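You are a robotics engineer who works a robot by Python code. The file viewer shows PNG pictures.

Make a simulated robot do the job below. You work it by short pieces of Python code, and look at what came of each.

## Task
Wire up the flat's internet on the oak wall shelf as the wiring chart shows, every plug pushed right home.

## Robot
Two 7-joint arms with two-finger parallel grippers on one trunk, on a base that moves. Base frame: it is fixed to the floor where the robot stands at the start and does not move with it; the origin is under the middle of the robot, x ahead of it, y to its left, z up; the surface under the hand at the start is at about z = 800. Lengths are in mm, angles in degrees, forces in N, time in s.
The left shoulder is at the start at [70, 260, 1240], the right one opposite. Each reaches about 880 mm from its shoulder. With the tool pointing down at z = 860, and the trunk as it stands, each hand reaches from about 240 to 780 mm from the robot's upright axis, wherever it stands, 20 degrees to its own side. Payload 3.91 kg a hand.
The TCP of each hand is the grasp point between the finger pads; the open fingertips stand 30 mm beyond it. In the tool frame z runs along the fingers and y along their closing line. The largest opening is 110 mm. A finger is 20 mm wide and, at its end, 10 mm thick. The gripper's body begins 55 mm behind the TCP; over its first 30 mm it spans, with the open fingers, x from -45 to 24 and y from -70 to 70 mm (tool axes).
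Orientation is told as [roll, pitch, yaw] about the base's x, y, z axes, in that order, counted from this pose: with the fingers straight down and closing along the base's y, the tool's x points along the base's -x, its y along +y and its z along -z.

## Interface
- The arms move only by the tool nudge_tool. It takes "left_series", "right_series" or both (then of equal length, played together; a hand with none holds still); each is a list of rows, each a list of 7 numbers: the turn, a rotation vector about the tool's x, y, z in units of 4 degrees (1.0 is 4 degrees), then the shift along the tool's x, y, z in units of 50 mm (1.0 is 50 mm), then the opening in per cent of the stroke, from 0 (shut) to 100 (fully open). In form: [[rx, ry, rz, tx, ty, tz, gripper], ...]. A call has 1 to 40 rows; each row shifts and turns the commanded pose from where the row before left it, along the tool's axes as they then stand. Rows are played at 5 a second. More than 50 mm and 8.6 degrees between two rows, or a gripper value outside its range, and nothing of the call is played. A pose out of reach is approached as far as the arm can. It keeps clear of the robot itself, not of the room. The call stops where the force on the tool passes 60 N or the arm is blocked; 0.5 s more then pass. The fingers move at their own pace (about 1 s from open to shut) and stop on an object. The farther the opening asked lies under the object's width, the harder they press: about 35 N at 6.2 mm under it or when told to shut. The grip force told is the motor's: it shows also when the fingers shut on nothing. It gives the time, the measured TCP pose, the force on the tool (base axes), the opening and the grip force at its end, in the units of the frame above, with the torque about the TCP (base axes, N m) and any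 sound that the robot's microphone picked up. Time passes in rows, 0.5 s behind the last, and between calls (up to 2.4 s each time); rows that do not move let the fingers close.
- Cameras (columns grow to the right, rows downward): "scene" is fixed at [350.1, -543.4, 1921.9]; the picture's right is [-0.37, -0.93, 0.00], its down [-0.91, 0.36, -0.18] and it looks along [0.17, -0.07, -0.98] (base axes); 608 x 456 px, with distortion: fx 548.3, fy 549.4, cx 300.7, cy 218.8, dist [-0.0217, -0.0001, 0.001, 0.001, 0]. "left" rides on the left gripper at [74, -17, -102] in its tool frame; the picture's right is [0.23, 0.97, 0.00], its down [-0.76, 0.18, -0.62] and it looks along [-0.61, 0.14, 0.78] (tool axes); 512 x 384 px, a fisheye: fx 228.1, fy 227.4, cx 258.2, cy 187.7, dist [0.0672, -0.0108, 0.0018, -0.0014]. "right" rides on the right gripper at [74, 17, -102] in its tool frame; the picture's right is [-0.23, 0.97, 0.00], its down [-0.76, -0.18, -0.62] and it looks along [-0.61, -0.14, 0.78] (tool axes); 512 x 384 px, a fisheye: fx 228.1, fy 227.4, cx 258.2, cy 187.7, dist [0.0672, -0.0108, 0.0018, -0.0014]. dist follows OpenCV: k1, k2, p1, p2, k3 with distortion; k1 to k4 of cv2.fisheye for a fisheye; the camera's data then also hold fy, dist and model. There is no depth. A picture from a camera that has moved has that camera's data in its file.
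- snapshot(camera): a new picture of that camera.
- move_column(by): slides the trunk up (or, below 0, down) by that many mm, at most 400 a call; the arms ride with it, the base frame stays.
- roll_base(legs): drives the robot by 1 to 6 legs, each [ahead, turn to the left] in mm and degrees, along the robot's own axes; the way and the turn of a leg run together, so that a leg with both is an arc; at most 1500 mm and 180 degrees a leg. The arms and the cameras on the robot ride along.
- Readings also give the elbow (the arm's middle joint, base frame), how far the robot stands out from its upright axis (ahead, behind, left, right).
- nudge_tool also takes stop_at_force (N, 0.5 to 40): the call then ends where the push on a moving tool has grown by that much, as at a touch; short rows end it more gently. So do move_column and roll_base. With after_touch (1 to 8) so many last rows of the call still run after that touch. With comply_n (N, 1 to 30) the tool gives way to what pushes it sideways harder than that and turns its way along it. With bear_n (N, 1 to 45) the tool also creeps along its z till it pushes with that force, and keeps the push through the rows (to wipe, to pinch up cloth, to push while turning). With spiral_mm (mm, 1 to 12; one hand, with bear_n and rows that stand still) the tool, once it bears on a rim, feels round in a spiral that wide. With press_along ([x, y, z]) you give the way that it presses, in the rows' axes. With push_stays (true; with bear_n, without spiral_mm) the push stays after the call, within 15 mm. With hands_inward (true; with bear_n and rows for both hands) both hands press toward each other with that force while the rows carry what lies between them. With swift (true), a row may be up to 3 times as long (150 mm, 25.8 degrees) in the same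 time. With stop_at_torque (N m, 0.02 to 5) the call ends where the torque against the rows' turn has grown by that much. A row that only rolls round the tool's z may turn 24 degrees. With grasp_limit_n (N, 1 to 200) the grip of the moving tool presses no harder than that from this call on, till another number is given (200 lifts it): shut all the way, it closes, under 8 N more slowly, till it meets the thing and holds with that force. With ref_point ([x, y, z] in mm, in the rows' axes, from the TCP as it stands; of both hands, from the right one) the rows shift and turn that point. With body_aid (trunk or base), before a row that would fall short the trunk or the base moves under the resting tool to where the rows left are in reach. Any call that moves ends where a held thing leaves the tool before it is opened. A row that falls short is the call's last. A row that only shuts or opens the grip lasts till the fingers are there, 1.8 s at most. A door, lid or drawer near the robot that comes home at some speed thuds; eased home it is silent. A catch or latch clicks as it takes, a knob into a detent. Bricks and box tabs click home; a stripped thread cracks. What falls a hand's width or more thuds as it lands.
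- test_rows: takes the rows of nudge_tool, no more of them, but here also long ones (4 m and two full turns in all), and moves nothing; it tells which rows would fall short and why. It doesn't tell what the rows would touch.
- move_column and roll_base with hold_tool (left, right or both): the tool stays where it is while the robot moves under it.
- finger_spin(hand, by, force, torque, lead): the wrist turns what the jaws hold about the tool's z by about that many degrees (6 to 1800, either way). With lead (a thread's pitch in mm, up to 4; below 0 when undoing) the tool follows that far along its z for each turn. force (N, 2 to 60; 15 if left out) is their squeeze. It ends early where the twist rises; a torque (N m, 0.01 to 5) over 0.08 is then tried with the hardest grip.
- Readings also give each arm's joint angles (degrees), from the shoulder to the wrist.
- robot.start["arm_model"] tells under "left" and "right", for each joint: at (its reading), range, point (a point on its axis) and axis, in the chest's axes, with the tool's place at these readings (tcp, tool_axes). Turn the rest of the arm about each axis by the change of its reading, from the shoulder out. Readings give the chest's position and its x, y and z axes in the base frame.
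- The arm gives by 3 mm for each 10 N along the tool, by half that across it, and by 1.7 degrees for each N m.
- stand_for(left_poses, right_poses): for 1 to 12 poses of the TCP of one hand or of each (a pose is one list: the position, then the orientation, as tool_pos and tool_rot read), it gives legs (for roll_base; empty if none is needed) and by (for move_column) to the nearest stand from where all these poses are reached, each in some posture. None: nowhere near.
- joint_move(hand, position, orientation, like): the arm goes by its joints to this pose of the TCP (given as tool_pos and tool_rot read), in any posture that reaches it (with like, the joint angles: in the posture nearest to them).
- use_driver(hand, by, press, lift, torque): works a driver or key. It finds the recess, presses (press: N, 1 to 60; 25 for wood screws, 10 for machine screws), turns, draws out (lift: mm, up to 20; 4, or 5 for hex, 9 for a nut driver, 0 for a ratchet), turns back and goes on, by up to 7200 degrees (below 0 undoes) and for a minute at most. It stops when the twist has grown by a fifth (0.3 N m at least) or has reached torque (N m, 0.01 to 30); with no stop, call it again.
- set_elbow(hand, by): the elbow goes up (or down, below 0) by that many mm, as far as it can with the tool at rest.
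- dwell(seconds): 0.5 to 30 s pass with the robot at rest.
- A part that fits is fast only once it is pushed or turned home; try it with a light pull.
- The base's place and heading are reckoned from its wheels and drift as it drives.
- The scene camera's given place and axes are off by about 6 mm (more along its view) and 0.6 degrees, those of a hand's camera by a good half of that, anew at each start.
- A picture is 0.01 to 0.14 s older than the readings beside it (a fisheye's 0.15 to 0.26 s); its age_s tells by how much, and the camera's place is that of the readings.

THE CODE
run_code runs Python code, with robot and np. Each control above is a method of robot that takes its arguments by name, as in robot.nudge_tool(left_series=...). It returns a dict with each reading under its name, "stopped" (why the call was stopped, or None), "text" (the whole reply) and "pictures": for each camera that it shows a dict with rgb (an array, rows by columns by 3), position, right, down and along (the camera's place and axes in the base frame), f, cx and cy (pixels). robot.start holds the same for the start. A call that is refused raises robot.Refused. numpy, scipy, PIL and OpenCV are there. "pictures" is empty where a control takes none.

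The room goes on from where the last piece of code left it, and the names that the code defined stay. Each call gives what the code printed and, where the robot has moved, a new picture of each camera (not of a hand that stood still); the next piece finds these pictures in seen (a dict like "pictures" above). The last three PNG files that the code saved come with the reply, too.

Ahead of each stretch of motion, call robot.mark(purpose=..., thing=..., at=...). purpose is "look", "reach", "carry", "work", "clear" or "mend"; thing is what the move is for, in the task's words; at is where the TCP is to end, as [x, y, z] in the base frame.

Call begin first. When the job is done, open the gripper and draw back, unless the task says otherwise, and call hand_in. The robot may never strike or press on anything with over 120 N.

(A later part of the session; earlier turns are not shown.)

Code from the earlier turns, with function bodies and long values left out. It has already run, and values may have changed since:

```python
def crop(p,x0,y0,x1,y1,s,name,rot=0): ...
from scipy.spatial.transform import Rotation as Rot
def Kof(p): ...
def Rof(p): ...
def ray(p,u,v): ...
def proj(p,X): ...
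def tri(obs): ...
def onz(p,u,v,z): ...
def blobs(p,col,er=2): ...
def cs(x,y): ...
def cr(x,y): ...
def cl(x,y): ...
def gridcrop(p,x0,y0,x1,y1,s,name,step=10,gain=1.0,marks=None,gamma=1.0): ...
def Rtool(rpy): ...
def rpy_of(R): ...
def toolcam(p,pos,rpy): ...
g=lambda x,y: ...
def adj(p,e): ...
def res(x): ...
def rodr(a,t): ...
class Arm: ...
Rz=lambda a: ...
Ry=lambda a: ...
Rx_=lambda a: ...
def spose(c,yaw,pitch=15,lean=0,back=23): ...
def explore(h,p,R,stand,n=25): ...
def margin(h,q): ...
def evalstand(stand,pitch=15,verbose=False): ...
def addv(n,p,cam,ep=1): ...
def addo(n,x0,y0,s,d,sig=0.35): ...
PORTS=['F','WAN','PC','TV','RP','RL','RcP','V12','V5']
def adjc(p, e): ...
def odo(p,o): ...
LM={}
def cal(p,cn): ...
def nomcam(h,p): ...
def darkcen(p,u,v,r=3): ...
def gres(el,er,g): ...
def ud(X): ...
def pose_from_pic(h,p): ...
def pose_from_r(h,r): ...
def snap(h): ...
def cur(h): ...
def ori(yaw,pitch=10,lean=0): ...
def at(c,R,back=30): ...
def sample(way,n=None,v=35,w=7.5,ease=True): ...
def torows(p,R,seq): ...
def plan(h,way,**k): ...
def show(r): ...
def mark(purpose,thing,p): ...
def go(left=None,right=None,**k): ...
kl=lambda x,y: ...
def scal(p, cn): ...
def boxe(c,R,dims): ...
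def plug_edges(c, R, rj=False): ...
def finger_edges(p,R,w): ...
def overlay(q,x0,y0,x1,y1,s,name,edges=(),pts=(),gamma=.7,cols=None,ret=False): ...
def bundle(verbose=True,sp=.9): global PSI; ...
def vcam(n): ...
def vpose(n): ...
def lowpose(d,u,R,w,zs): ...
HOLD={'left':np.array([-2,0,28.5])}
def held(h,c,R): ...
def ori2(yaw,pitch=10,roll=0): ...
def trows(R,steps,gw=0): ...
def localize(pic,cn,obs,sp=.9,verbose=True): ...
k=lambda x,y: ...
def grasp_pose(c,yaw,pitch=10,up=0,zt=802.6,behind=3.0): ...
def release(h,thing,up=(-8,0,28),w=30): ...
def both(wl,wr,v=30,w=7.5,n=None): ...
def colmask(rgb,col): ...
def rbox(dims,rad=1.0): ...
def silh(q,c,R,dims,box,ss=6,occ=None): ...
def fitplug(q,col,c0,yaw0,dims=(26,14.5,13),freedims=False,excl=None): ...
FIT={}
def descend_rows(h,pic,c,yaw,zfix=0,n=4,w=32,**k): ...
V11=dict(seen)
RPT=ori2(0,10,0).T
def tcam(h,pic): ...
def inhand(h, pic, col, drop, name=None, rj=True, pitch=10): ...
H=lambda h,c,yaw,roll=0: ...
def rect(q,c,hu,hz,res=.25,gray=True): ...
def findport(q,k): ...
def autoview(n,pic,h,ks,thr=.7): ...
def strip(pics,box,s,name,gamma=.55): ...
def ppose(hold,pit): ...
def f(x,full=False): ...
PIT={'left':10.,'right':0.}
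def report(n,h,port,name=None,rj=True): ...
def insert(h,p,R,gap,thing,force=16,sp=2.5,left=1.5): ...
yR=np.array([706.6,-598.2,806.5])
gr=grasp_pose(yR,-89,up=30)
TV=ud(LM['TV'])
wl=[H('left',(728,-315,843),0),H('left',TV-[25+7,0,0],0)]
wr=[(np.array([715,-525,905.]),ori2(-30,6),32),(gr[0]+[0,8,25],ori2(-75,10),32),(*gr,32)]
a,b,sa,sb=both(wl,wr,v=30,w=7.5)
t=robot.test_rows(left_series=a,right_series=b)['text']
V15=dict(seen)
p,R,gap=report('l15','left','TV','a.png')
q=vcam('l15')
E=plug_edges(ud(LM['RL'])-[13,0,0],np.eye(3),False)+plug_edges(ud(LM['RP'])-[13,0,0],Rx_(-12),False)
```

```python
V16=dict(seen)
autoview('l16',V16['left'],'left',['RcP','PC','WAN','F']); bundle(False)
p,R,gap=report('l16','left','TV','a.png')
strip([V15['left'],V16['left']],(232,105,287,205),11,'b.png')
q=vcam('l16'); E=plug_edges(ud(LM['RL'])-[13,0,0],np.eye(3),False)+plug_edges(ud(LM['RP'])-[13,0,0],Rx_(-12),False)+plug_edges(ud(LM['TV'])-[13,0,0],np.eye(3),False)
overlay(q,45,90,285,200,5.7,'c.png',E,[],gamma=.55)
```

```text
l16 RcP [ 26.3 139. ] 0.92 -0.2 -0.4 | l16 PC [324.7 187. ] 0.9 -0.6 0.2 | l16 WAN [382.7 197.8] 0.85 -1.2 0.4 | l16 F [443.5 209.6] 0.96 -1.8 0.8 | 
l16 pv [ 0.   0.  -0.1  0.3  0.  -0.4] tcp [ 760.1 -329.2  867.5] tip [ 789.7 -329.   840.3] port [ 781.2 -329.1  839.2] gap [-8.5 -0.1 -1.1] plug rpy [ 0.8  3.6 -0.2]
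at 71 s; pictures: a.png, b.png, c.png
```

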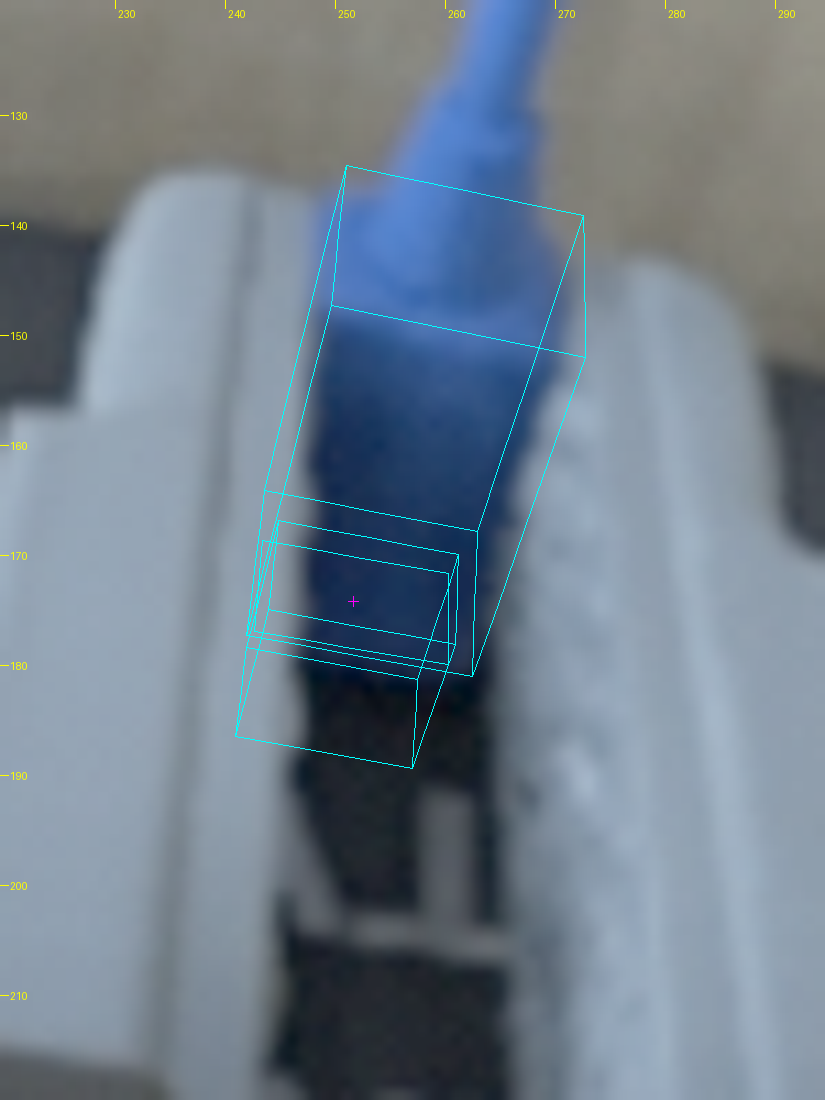

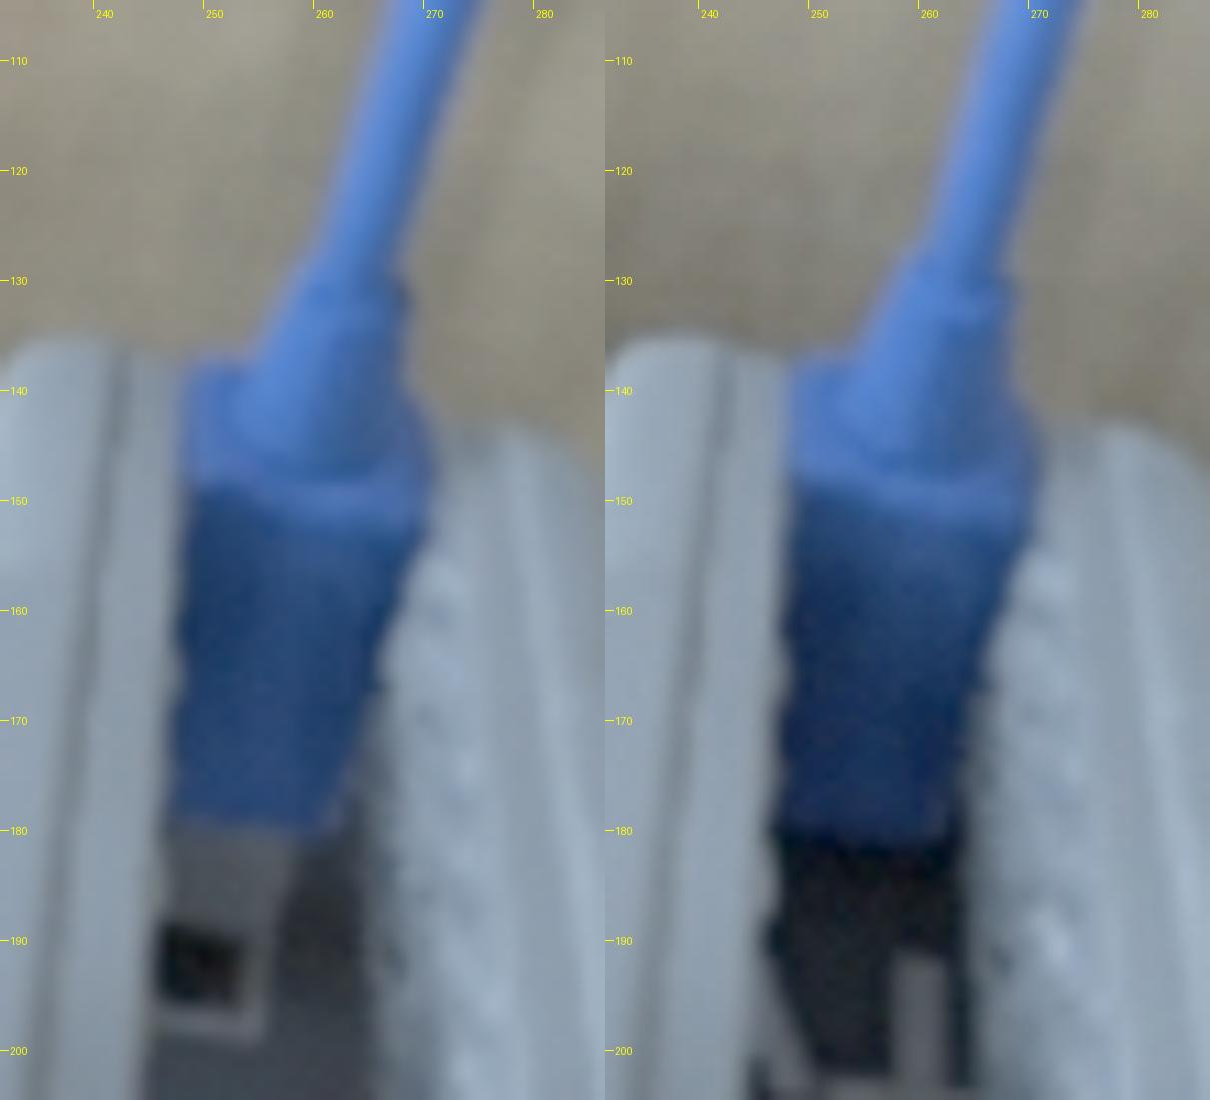

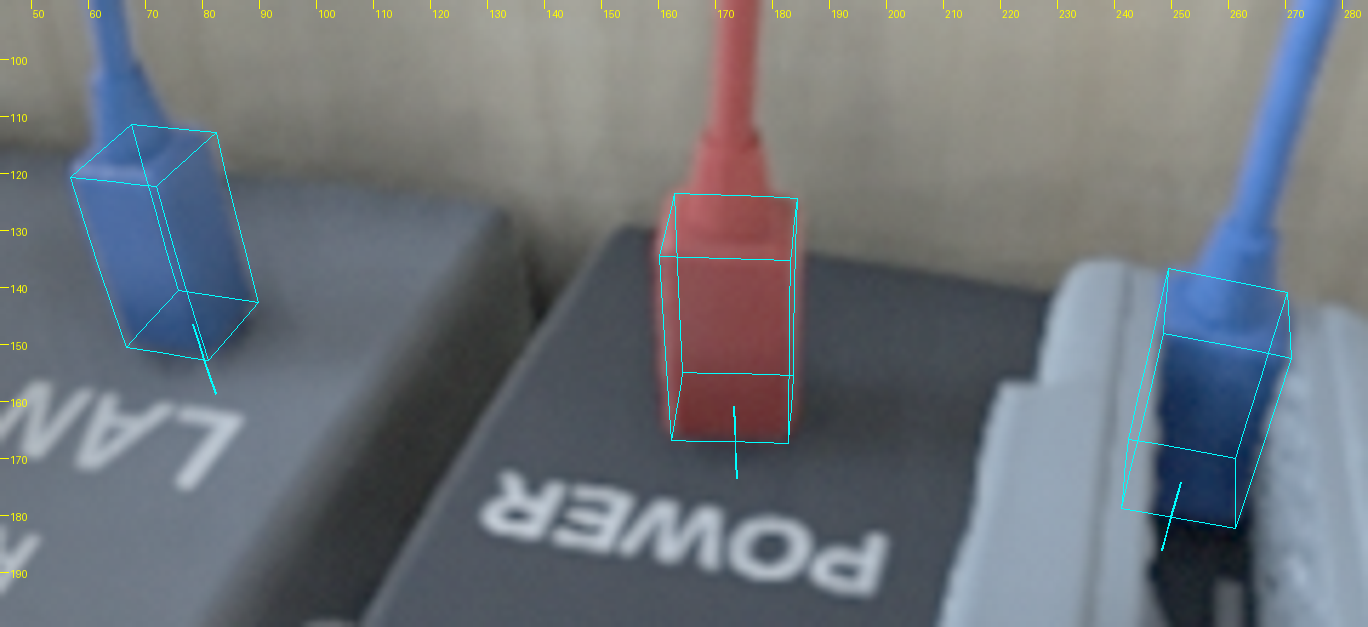

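```python
tip=p+R@HOLD['left']+R@RPT[:,0]*25
Rt=ori2(0,10,0); seq=[]
for s_,adv in((.5,.5),(1,1.2),(1,2.2),(1,3.2),(1,4.2),(1,5.2),(1,6.2)):
    Rs=(Rot.from_rotvec(Rot.from_matrix(Rt@R.T).as_rotvec()*s_)).as_matrix()@R
    seq.append((tip+[adv,0,-.4*s_]-Rs@(HOLD['left']+RPT[:,0]*25),Rs,0))
mark('work','blue cable plug',seq[3][0])
r=go(left=torows(p,R,seq),stop_at_force=14)
V17=dict(seen); pic=snap('left'); autoview('l17',pic,'left',['RcP','PC','WAN','F']); bundle(False)
p,R,gap=report('l17','left','TV','a.png')
```

```text
t 73.1 stopped stopped in row 7 (left hand): the force on the tool changed by as much as was asked; the commanded pose now lies on the row's line, as far along as the tool got
left [ 757.4 -328.9  865.5] [ 0.1 -9.4 -0.1] w 14.0 gf 35.1 F [-4.2  1.7  2.4] T [0.08, 0.11, 0.01] q [ 28.  -8. -33.  62. -20. -84.  64.] elb [ 521. -103. 1084.]
right [ 705.8 -583.4  861. ] [ -0.2  -9.9 -88.8] w 31.8 gf 0.0 F [-0.5 -0.4 -1.4] T [0.01, 0.0, -0.01] q [ 23.   3. -24.  70.  43. -94.  56.] elb [ 414. -550. 1063.]
["left joints allow a turn about the tool's z of: [360.0, -50.0]", "stopped in row 7 (left hand): the force on the tool changed by as much as was asked; the commanded pose now lies on the row's line, as far along as the tool got"]
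l17 RcP [ 27.4 137.6] 0.93 -1.0 -0.4 | l17 PC [325.1 188.1] 0.88 -0.0 -1.2 | l17 WAN [383.1 199.2] 0.85 -0.2 -1.4 | l17 F [444.3 211.6] 0.97 0.4 -1.6 | 
l17 pv [-0.1  0.1  0.1  0.1  0.5 -0.1] tcp [ 758.5 -329.1  866. ] tip [ 789.6 -329.   840.4] port [ 781.2 -329.   839.1] gap [-8.4 -0.  -1.2] plug rpy [ 0.2  0.6 -0.1]
at 73 s; pictures: scene, left, a.png
```

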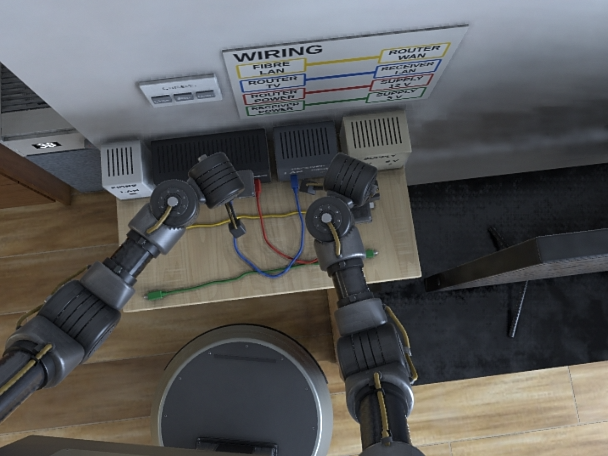

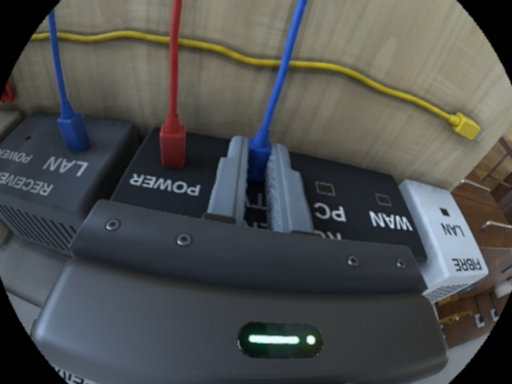

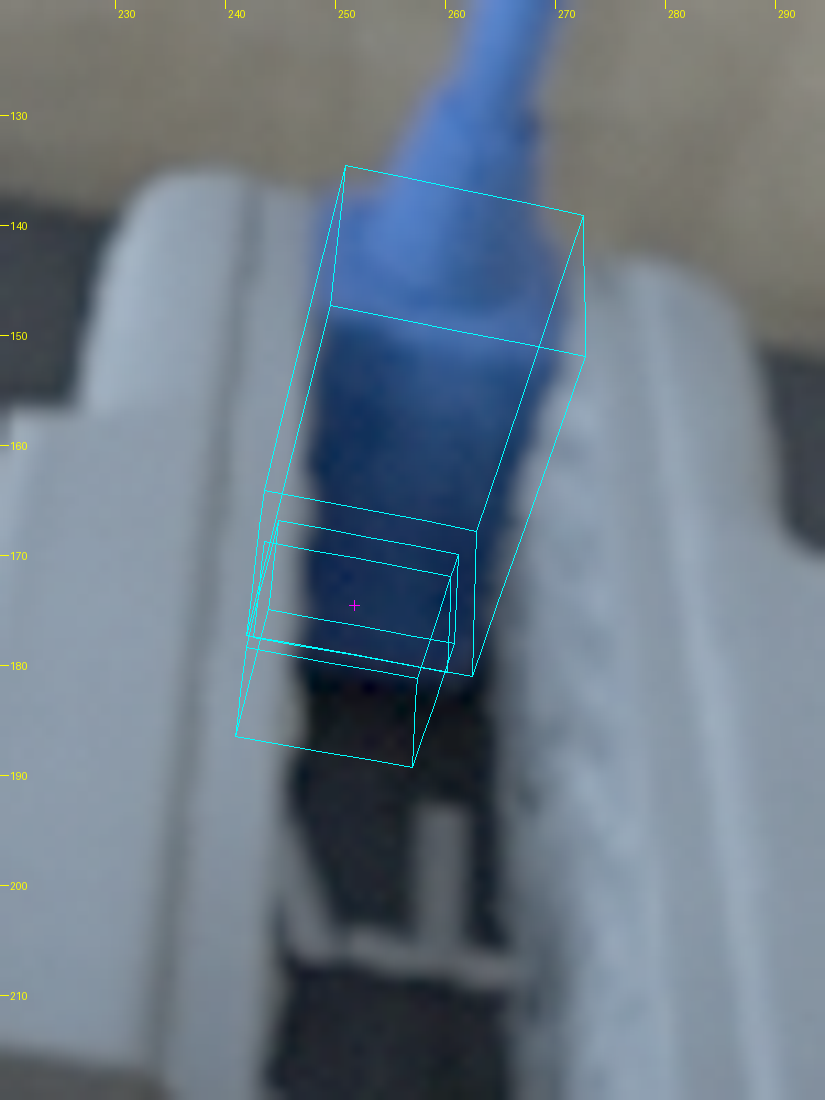

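```python
r=release('left','blue cable plug',(-8,0,28))
yL=np.array([703.,-156,806.5]); gl=grasp_pose(yL,90.5,up=30)
a,sa=plan('left',[(np.array([715,-260,905.]),ori2(30,10),32),(gl[0]+[0,-15,25],ori2(76,10),32),(*gl,32)],v=30)
t=robot.test_rows(left_series=a)['text']; print(len(a),t)
if 'every row' in t:
    mark('reach','yellow cable plugs',gl[0]); r=go(left=a)
```

```text
t 75.5 stopped None
left [ 752.2 -329.5  893.3] [ 0.  -9.7 -0. ] w 29.9 gf 0.0 F [-0.5  0.7  0.2] T [-0.02, 0.02, -0.02] q [ 27.  -8. -31.  70. -21. -89.  64.] elb [ 513. -102. 1080.]
right [ 706.6 -583.8  860.5] [ -0.3  -9.9 -88.8] w 31.8 gf 0.1 F [-0.3 -0.8 -0.7] T [-0.0, -0.02, 0.01] q [ 23.   3. -24.  70.  43. -94.  56.] elb [ 410. -549. 1064.]
["left joints allow a turn about the tool's z of: [360.0, -60.0]"]
17 every row is in reach
t 79.2 stopped None
left [ 703.8 -170.7  860.9] [ 0.2 -9.6 90.4] w 31.9 gf 0.1 F [ 0.6  0.4 -0.3] T [0.0, 0.03, -0.04] q [  15.    4.  -32.   86.   15. -104.  116.] elb [ 462.  -12. 1041.]
right [ 706.7 -583.8  860.4] [ -0.3  -9.9 -88.8] w 31.8 gf 0.1 F [ 0.4 -0.2  0.3] T [0.03, -0.01, 0.01] q [ 23.   3. -24.  70.  43. -94.  56.] elb [ 410. -549. 1064.]
["left joints allow a turn about the tool's z of: [130.0, -100.0]"]
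at 79 s; pictures: scene, left
```

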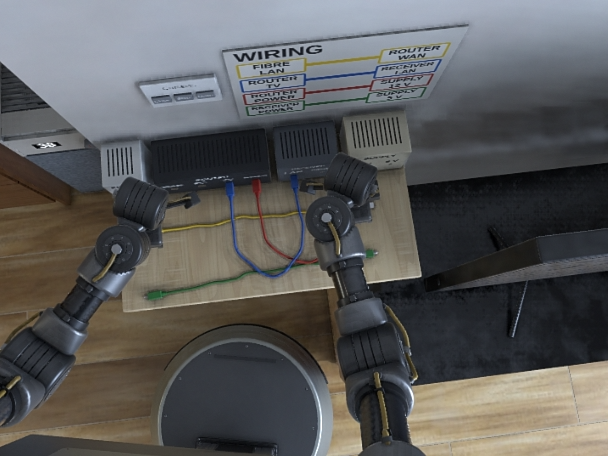

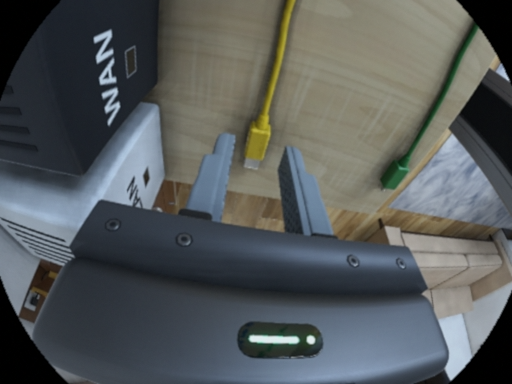

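```python
V18={'left':seen['left'],'right':snap('right'),'scene':seen['scene']}; ql,qr=scal(V18['left'],'left'),scal(V18['right'],'right')
FIT['yL']=fitplug(ql,'y',yL,90); FIT['yR']=fitplug(qr,'y',yR,-89); print(FIT['yL'],FIT['yR'])
for h,q,ks in(('left',ql,('yL',)),('right',qr,('yR',))):
    p,R=pose_from_pic(h,V18[h]); print(h,p)
    E=sum([plug_edges(FIT[k][0],Rz(FIT[k][1]),True) for k in ks],[])+finger_edges(p,R,33)
    overlay(q,205,75,355,190,7,h+'.png',E,[])
Sc=scal(V18['scene'],'scene')
for nm,px in dict(blueapex=(277,279),redapex=(305,263)).items(): print(nm,onz(Sc,*px,808))
HOLD['left']=np.array([-1.8,0,26.]); HOLD['right']=np.array([-1.8,0,26.]); PIT['right']=10.
WAN,F_=ud(LM['WAN']),ud(LM['F'])
wl=[H('left',(690,-160,822),89),H('left',(640,-162,840),86),H('left',(585,-162,858),78),H('left',(548,-170,866),60),H('left',(590,-150,890),30),H('left',(680,-133,865),5),H('left',F_-[32,0,0],0),H('left',(760,-130,880),0),H('left',(700,0,900),30)]
wr=[H('right',(693,-593,822),-88),H('right',(640,-590,840),-86),H('right',(585,-588,858),-78),H('right',(545,-570,866),-60),H('right',(590,-480,900),-30),H('right',(670,-370,895),-5),H('right',(700,-335,885),0),H('right',(705,-300,870),0),H('right',WAN-[32,0,0],0),H('right',WAN-[8,0,0],0)]
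for h,w_ in(('left',wl),('right',wr)):
    a,_=plan(h,w_,n=38); print(h,robot.test_rows(**{h+'_series':a})['text'])
a,b,_,_=both(wl,wr,n=38); print(robot.test_rows(left_series=a,right_series=b)['text'])
```

```text
(array([ 704. , -157. ,  806.5]), np.float64(91.13471467375051), None, np.float64(34.2)) (array([ 706.7, -596.9,  806.5]), np.float64(-90.37553194299696), None, np.float64(42.4))
left [ 704.5 -169.1  860.4]
right [ 706.1 -584.6  860.4]
blueapex [ 574.1 -404.9  808. ]
redapex [ 600.1 -465.7  808. ]
left every row is in reach
right right hand would fall short: row 28, 29, 30, 31, 32, 33, 34, 35, 36, 37, 38 (row 28: the arm would meet the robot's body; short by 5.0 mm and 0.0 degrees; the last pose is in reach with the trunk moved by -200.0 mm; with body_aid the robot looks for a place from which the rows are in reach)
right hand would fall short: row 28, 29, 30, 31, 32, 33, 34, 35, 36, 37, 38 (row 28: the arm would meet the robot's body; short by 5.0 mm and 0.0 degrees; the last pose is in reach with the trunk moved by -200.0 mm; with body_aid the robot looks for a place from which the rows are in reach)
at 79 s; pictures: scene, left.png, right.png
```

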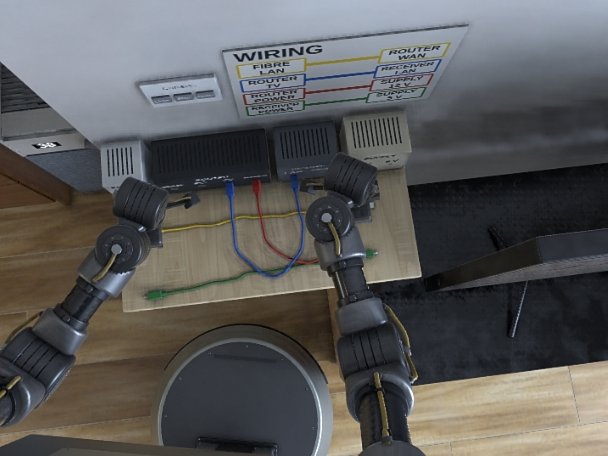

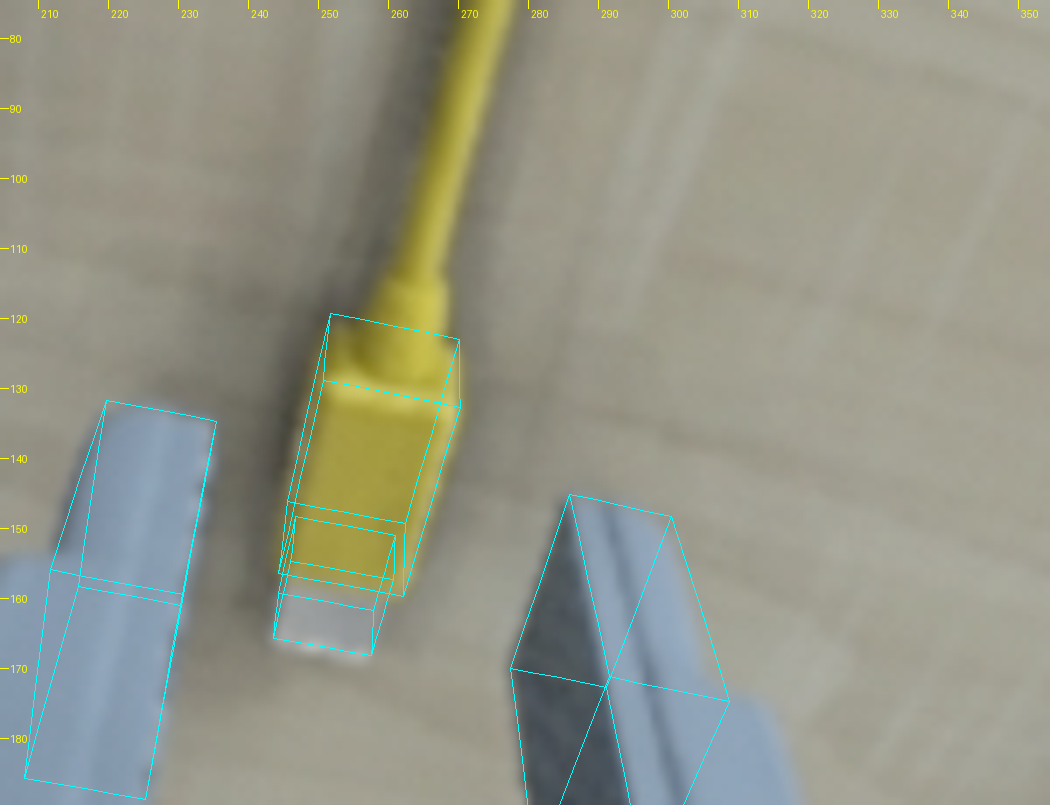

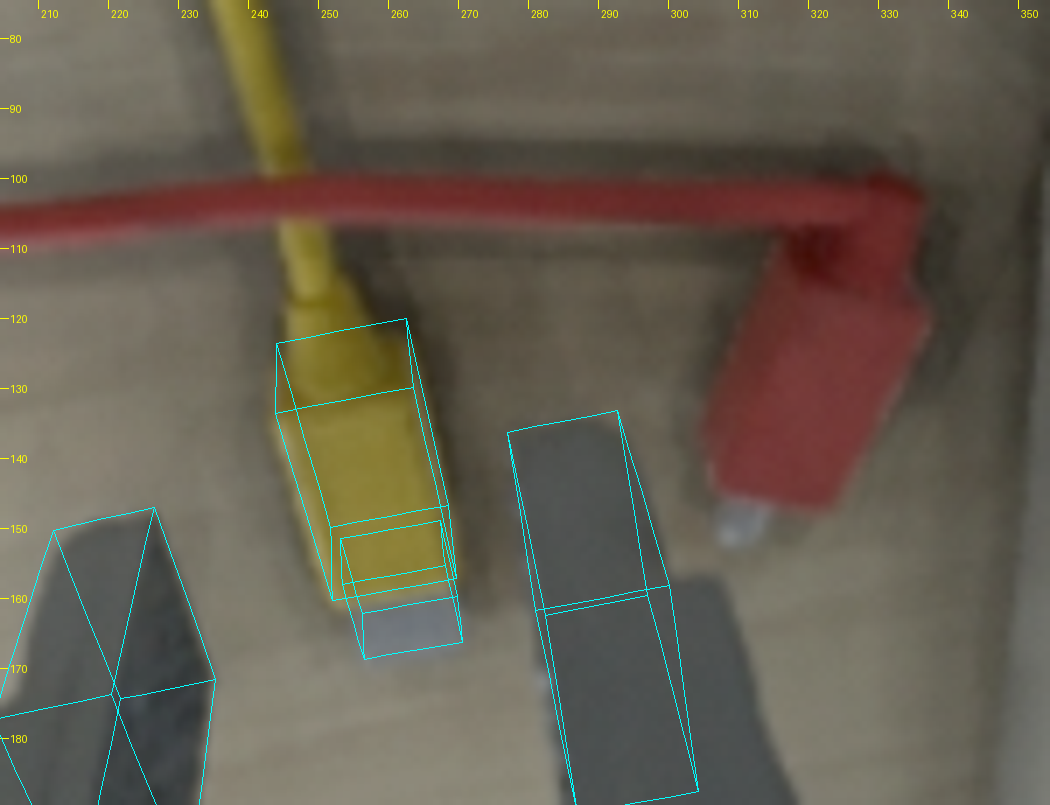

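```python
BC=ud([147.7,-288.3,0]); print(BC)
def emu(way,turn): 
    Q=Rz(-turn); return [(Q@(p-BC)+BC,Q@R,g_) for p,R,g_ in way]
V12p,V5p,RcP=ud(LM['V12']),ud(LM['V5']),ud(LM['RcP'])
tests={'WAN':[H('right',(650,-400,890),-20),H('right',(690,-225,880),0),H('right',WAN-[32,0,0],0),H('right',WAN-[6,0,0],0)],
 'rR':[(*at((750,-590,808),ori(-115,2,20)),24),(*at((715,-590,803),ori(-110,10,0)),24),H('right',(700,-600,850),-50),H('right',V12p-[6,0,0],0)],
 'gR':[(*grasp_pose((605,-596),-88),30),H('right',(640,-660,850),-40),H('right',V5p-[6,0,0],0)],
 'gL':[H('right',(650,-400,890),0),(*grasp_pose((572,-154),90),30),H('right',(545,-350,860),50),H('right',(560,-480,870),10),H('right',RcP-[6,0,0],0)],
 'gL2':[H('right',(650,-450,890),0),(*grasp_pose((610,-320),95),30),H('right',(545,-380,860),50),H('right',(560,-480,870),10),H('right',RcP-[6,0,0],0)]}
for turn in(15,20,25):
    for k,w_ in tests.items():
        a,_=plan('right',emu(w_,turn),n=30); print(turn,k,robot.test_rows(right_series=a)['text'][:200])
```

```text
[ 220.  -237.7    0. ]
15 WAN every row is in reach
15 rR every row is in reach
15 gR every row is in reach
15 gL right hand would fall short: row 15, 16, 17 (row 15: the arm would meet the robot's body; short by 21.0 mm and 6.0 degrees; another posture of the arm reaches the last pose; with body_aid the robot lo
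15 gL2 every row is in reach
20 WAN every row is in reach
20 rR every row is in reach
20 gR every row is in reach
20 gL every row is in reach
20 gL2 every row is in reach
25 WAN every row is in reach
25 rR every row is in reach
25 gR every row is in reach
25 gL every row is in reach
25 gL2 every row is in reach
at 79 s; pictures: scene
```

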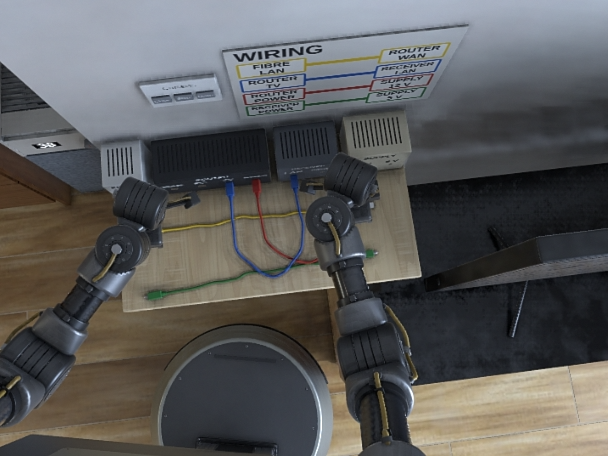

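```python
print('red nose',onz(qr,205+740/7,75+530/7,806.5),'red body',onz(qr,205+815/7,75+390/7,806.5))
a,gl=descend_rows('left',V18['left'],FIT['yL'][0],90.5,.2,w=28); b,gr=descend_rows('right',V18['right'],FIT['yR'][0],-90,0,w=28)
mark('reach','yellow cable plugs',gl[0]); r=go(left=a,right=b); print(gl[0],gr[0])
V19={h:snap(h) for h in('left','right')}
for h in('left','right'):
    z=(pose_from_r(h,r)[0][2]+pose_from_pic(h,V19[h])[0][2]+832.1)/3; print(z)
    HOLD[h]=inhand(h,V19[h],'y',z-806.5,h+'.png')
```

```text
red nose [ 746.4 -616.2  806.5] red body [ 755.6 -598.1  806.5]
t 81.1 stopped None
left [ 701.7 -163.5  831.6] [ -0.2 -10.2  90.6] w 13.8 gf 35.0 F [ 0.3  0.3 -0.2] T [-0.02, 0.02, -0.01] q [ 14.   3. -32.  81.  15. -98. 116.] elb [ 455.  -11. 1038.]
right [ 706.2 -588.8  832.3] [  0.1 -10.  -89.6] w 13.7 gf 35.4 F [-0.5  0.4  0.2] T [-0.01, -0.02, 0.01] q [ 23.   0. -19.  65.  41. -86.  56.] elb [ 412. -530. 1060.]
["left joints allow a turn about the tool's z of: [360.0, -110.0]", "right joints allow a turn about the tool's z of: [100.0, -360.0]"]
[ 704.1 -164.5  832.1] [ 706.7 -589.4  832.1]
831.6690281522889
left front edge 19.1 ahead of TCP; hold [-1.4  0.  25.8]
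832.3549272909759
right front edge 21.6 ahead of TCP; hold [-3.8  0.  26.9]
at 81 s; pictures: scene, right, left, left.png, right.png
```

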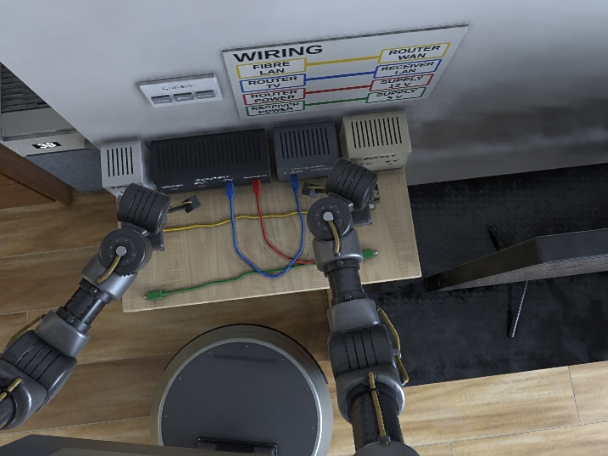

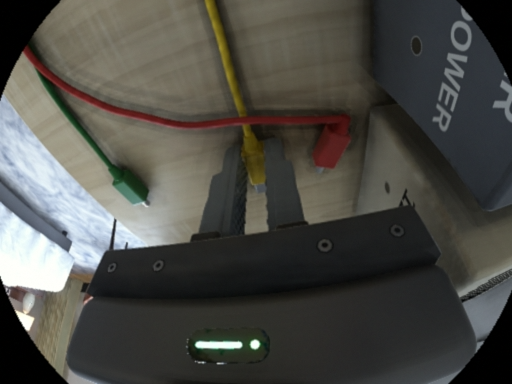

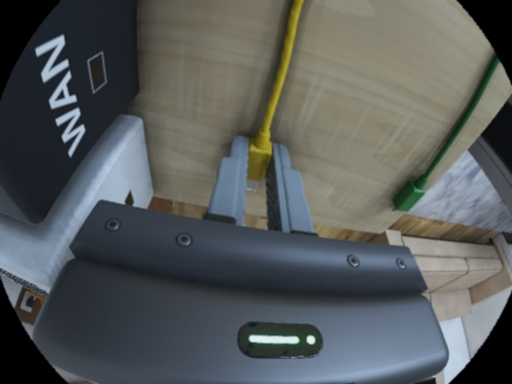

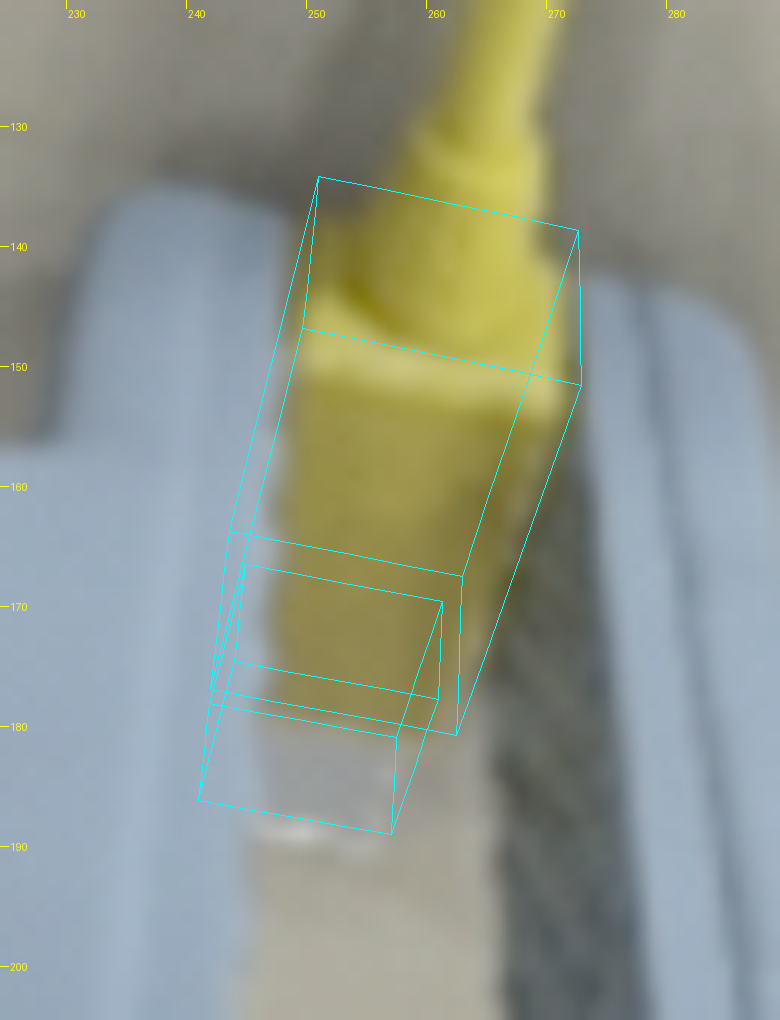

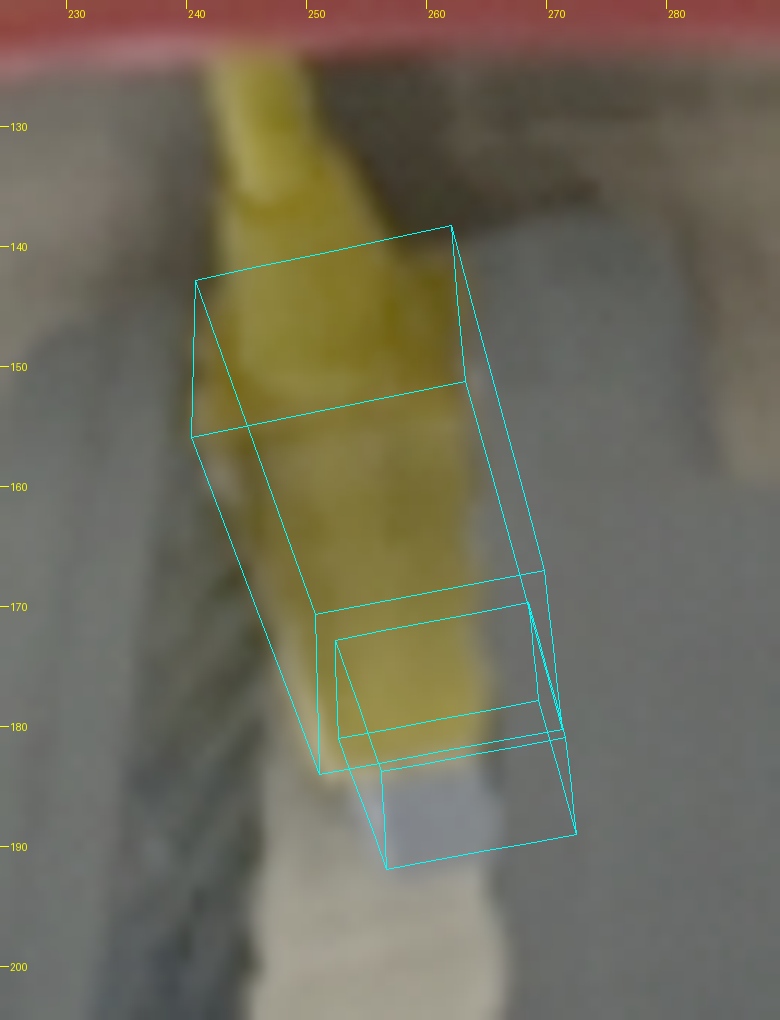

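```python
for h in('left','right'): HOLD[h]=HOLD[h]+[-.5,0,0]
wl=[H('left',(692,-161,820),89),H('left',(640,-162,840),86),H('left',(585,-162,856),78),H('left',(546,-168,864),60)]
wr=[H('right',(695,-592,820),-88),H('right',(640,-590,840),-86),H('right',(585,-588,856),-78),H('right',(543,-574,864),-60)]
a,b,sa,sb=both(wl,wr,v=20,w=7); t=robot.test_rows(left_series=a,right_series=b)['text']; print(len(a),t)
print([round(np.linalg.norm(s1[0]+s1[1]@(HOLD['left']-RPT[:,0]*25)-s2[0]-s2[1]@(HOLD['right']-RPT[:,0]*25))) for s1,s2 in zip(sa,sb)])
if 'every row' in t:
    mark('carry','yellow cable plugs',sb[-1][0]); r=go(left=a,right=b)
    V20={h:snap(h) for h in('left','right')}
    strip([V19['right'],V20['right']],(228,105,283,200),9,'a.png'); strip([V19['left'],V20['left']],(232,105,287,200),9,'b.png')
```

```text
13 every row is in reach
[386, 381, 379, 379, 378, 378, 377, 377, 375, 371, 367, 364, 363]
t 84.1 stopped None
left [ 541.7 -175.5  890.5] [  0.2 -10.   60.2] w 13.8 gf 34.6 F [ 0.1  0.  -0.8] T [0.02, -0.02, 0.01] q [   1.   14.  -49.  115.    4. -110.  117.] elb [ 381.   66. 1028.]
right [ 539.8 -566.3  889. ] [ -0.1  -9.7 -60.3] w 13.7 gf 34.9 F [-0.9 -0.5 -0.2] T [-0.04, -0.02, 0.01] q [   1.   22.  -38.  113.   43. -102.   47.] elb [ 246. -636. 1040.]
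["left joints allow a turn about the tool's z of: [100.0, -60.0]", "right joints allow a turn about the tool's z of: [140.0, -60.0]"]
at 84 s; pictures: scene, right, left, a.png, b.png
```

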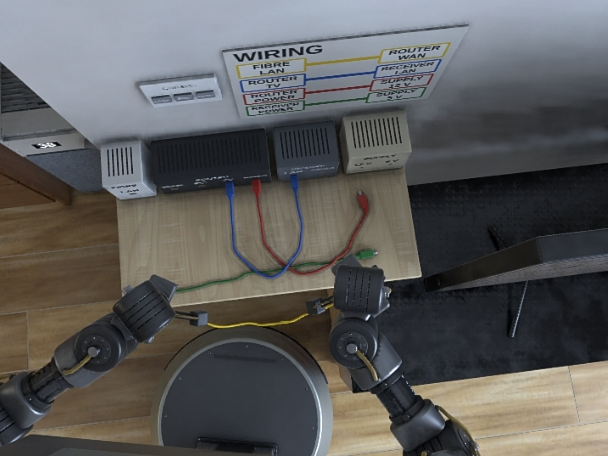

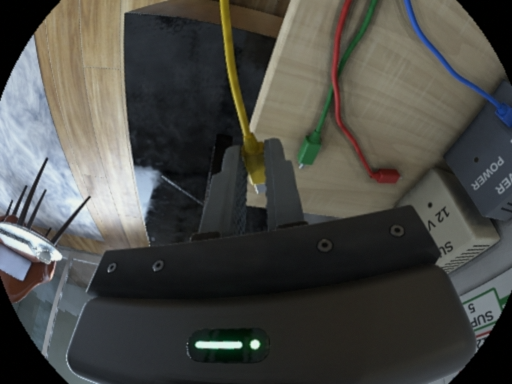

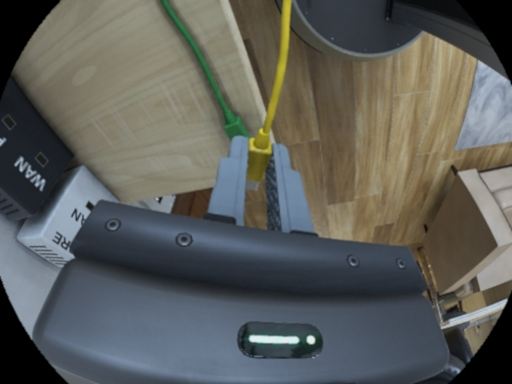

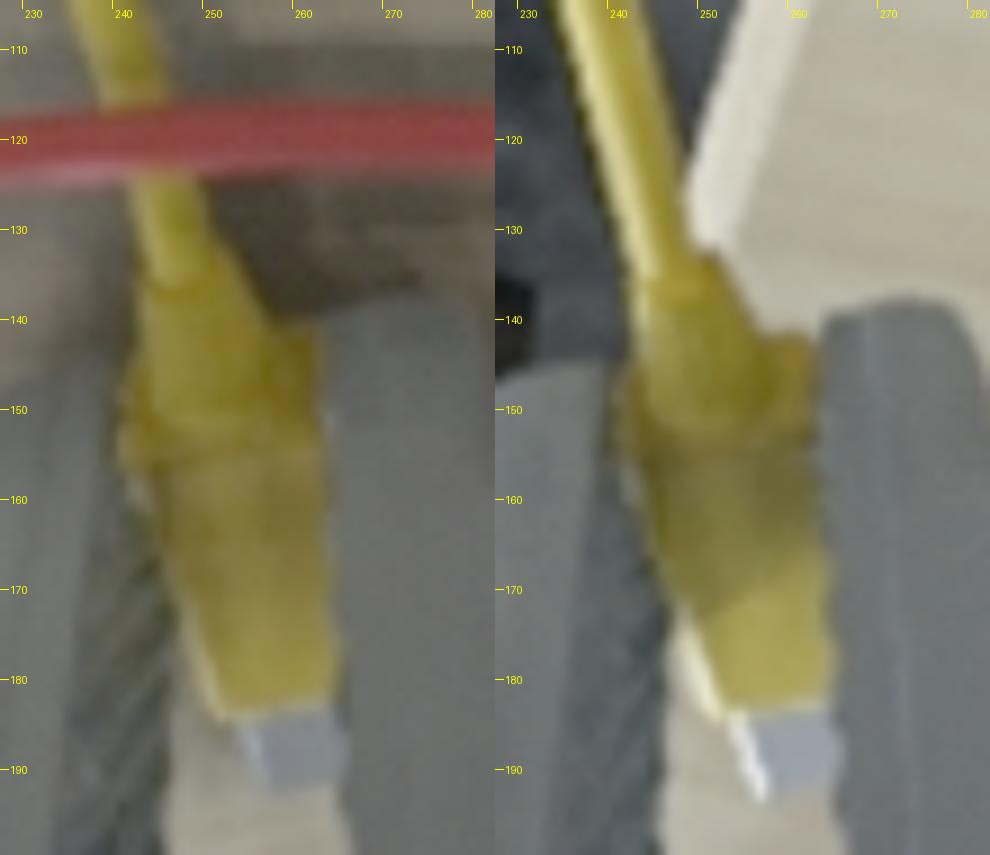

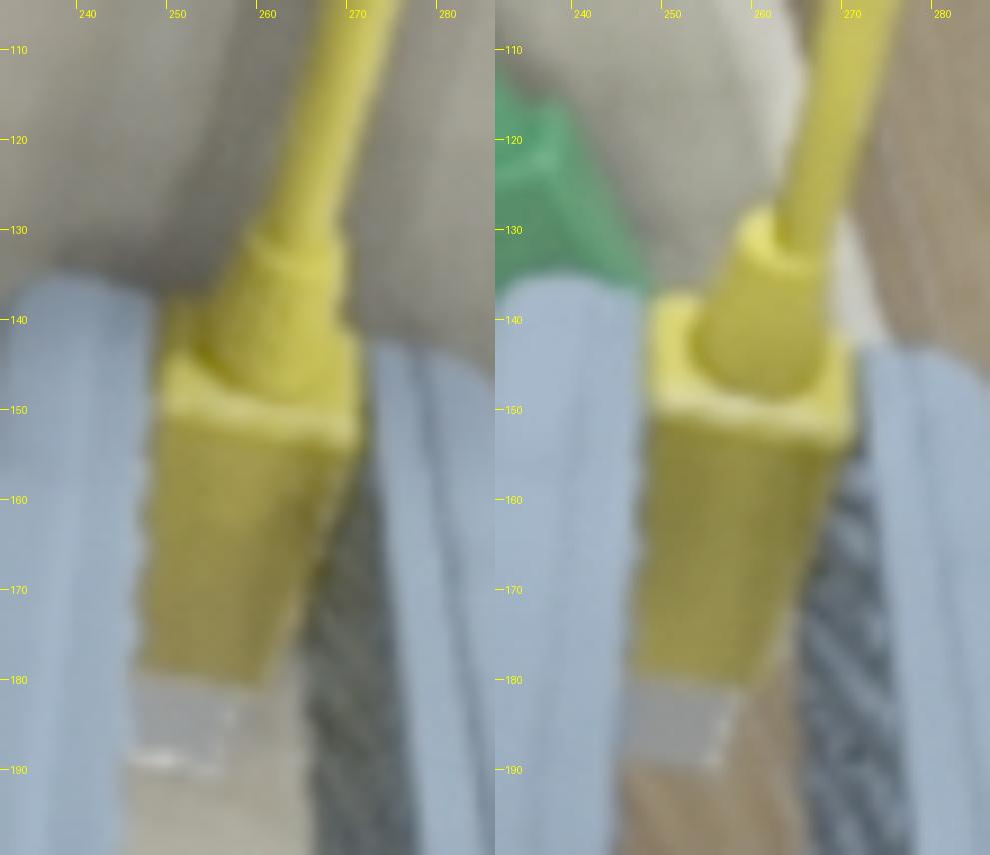

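```python
wl=[H('left',(585,-152,888),36),H('left',(665,-135,880),10),H('left',(720,-130,846),1),H('left',F_-[25+7,0,-.5],0)]
wr=[H('right',(575,-520,895),-42),H('right',(630,-445,902),-25),H('right',(660,-402,892),-20)]
a,b,sa,sb=both(wl,wr,v=26,w=7); t=robot.test_rows(left_series=a,right_series=b)['text']; print(len(a),t)
dd=[round(np.linalg.norm(s1[0]+s1[1]@(HOLD['left']-RPT[:,0]*25)-s2[0]-s2[1]@(HOLD['right']-RPT[:,0]*25))) for s1,s2 in zip(sa,sb)]; print(dd)
if 'every row' in t and max(dd)<378:
    mark('carry','yellow cable plugs',sa[-1][0]); r=go(left=a,right=b)
    V21={h:snap(h) for h in('left','right')}
    autoview('l21',V21['left'],'left',['WAN','PC']); 
    overlay(scal(V21['left'],'left'),0,60,340,240,4,'c.png',[],[ud(LM[k]) for k in PORTS],gamma=.6)
```

```text
15 every row is in reach
[359, 357, 354, 349, 344, 339, 333, 326, 318, 310, 303, 297, 290, 284, 282]
t 87.4 stopped None
left [ 740.9 -128.5  863.8] [ -0.1 -10.1  -0. ] w 13.8 gf 34.8 F [-1.  -0.2 -0.3] T [-0.01, 0.02, -0.01] q [  8.   2. -12.  92.  -4. -90.  27.] elb [ 421.   -6. 1030.]
right [ 651.6 -399.8  917.6] [ -0.1 -10.1 -19.9] w 13.7 gf 34.5 F [-0.5 -0.5  0. ] T [0.01, -0.02, 0.04] q [  16.    4.  -46.   98.   27. -102.   27.] elb [ 360. -533. 1040.]
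["left joints allow a turn about the tool's z of: [270.0, -220.0]", "right joints allow a turn about the tool's z of: [170.0, -30.0]"]
l21 WAN [134.8 170.9] 0.89 0.6 1.0 | l21 PC [ 76.3 160.2] 0.83 1.6 1.0 |
at 87 s; pictures: scene, right, left, c.png
```

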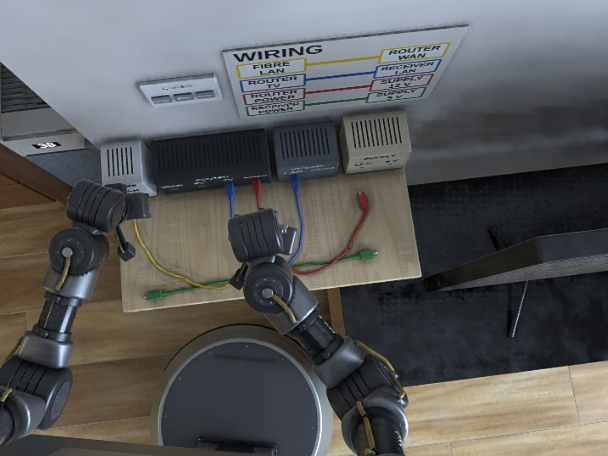

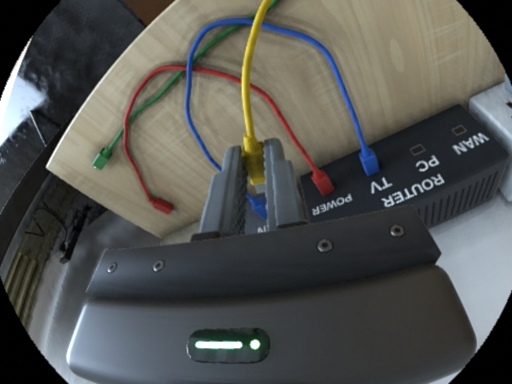

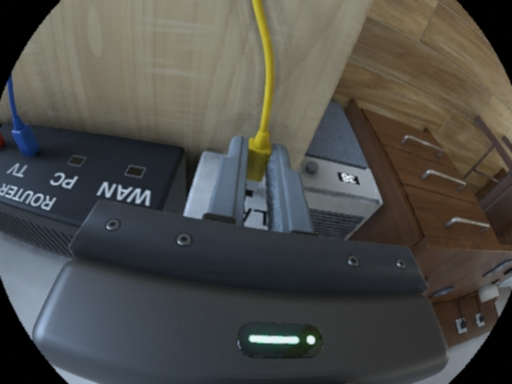

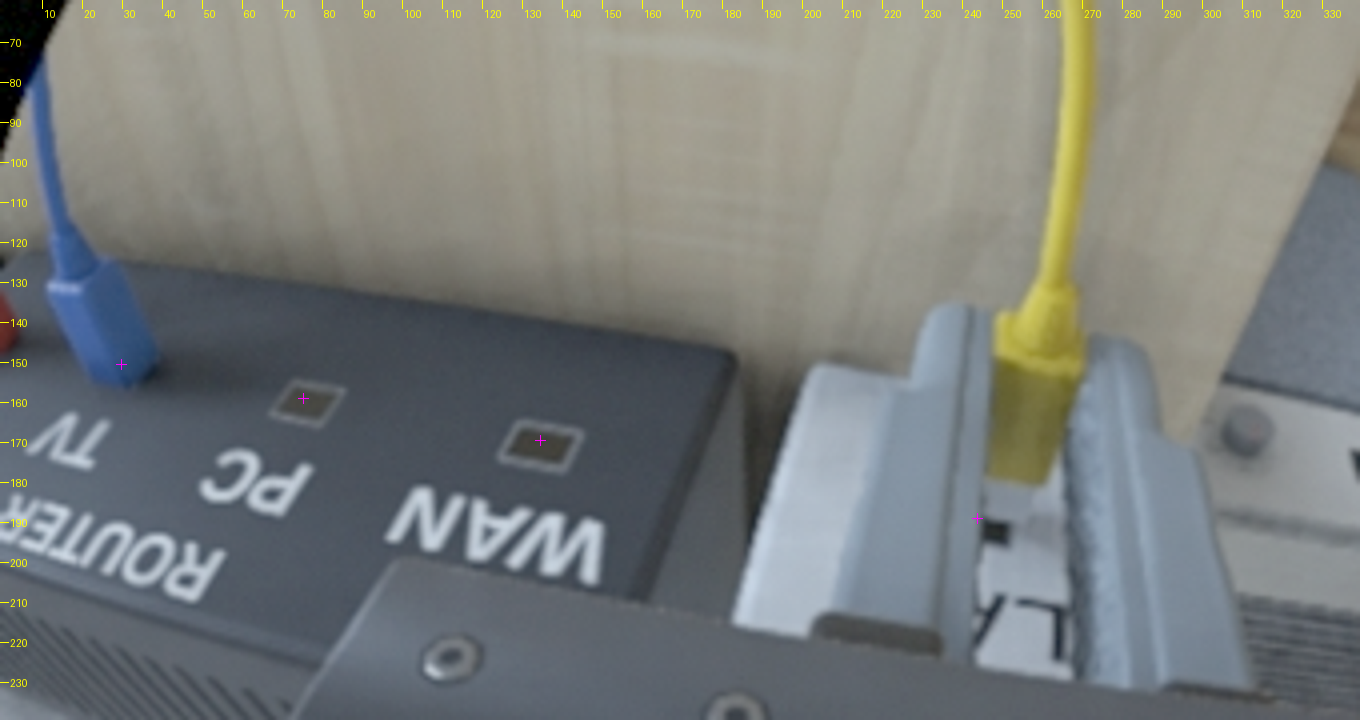

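```python
autoview('r21',V21['right'],'right',['WAN','PC']); bundle(False)
p,R,gap=report('l21','left','F','a.png')
E=plug_edges(ud(LM['TV'])-[13,0,0],np.eye(3),False)+plug_edges(ud(LM['RP'])-[13,0,0],Rx_(-12),False)
overlay(vcam('l21'),0,105,60,170,12,'b.png',E,[],gamma=.55)
overlay(vcam('r21'),300,130,400,205,12,'c.png',E,[],gamma=.55)
```

```text
r21 WAN [458.7 129.7] 0.88 0.4 0.6 | r21 PC [417.  149.1] 0.87 0.6 0.4 | 
l21 pv [ 0.  -0.   0.  -0.  -0.5 -0.3] tcp [ 740.4 -128.3  865. ] tip [ 771.8 -128.4  840. ] port [ 780.7 -130.7  838.9] gap [ 8.8 -2.3 -1.1] plug rpy [-0.1 -0.1 -0.1]
at 87 s; pictures: a.png, b.png, c.png
```

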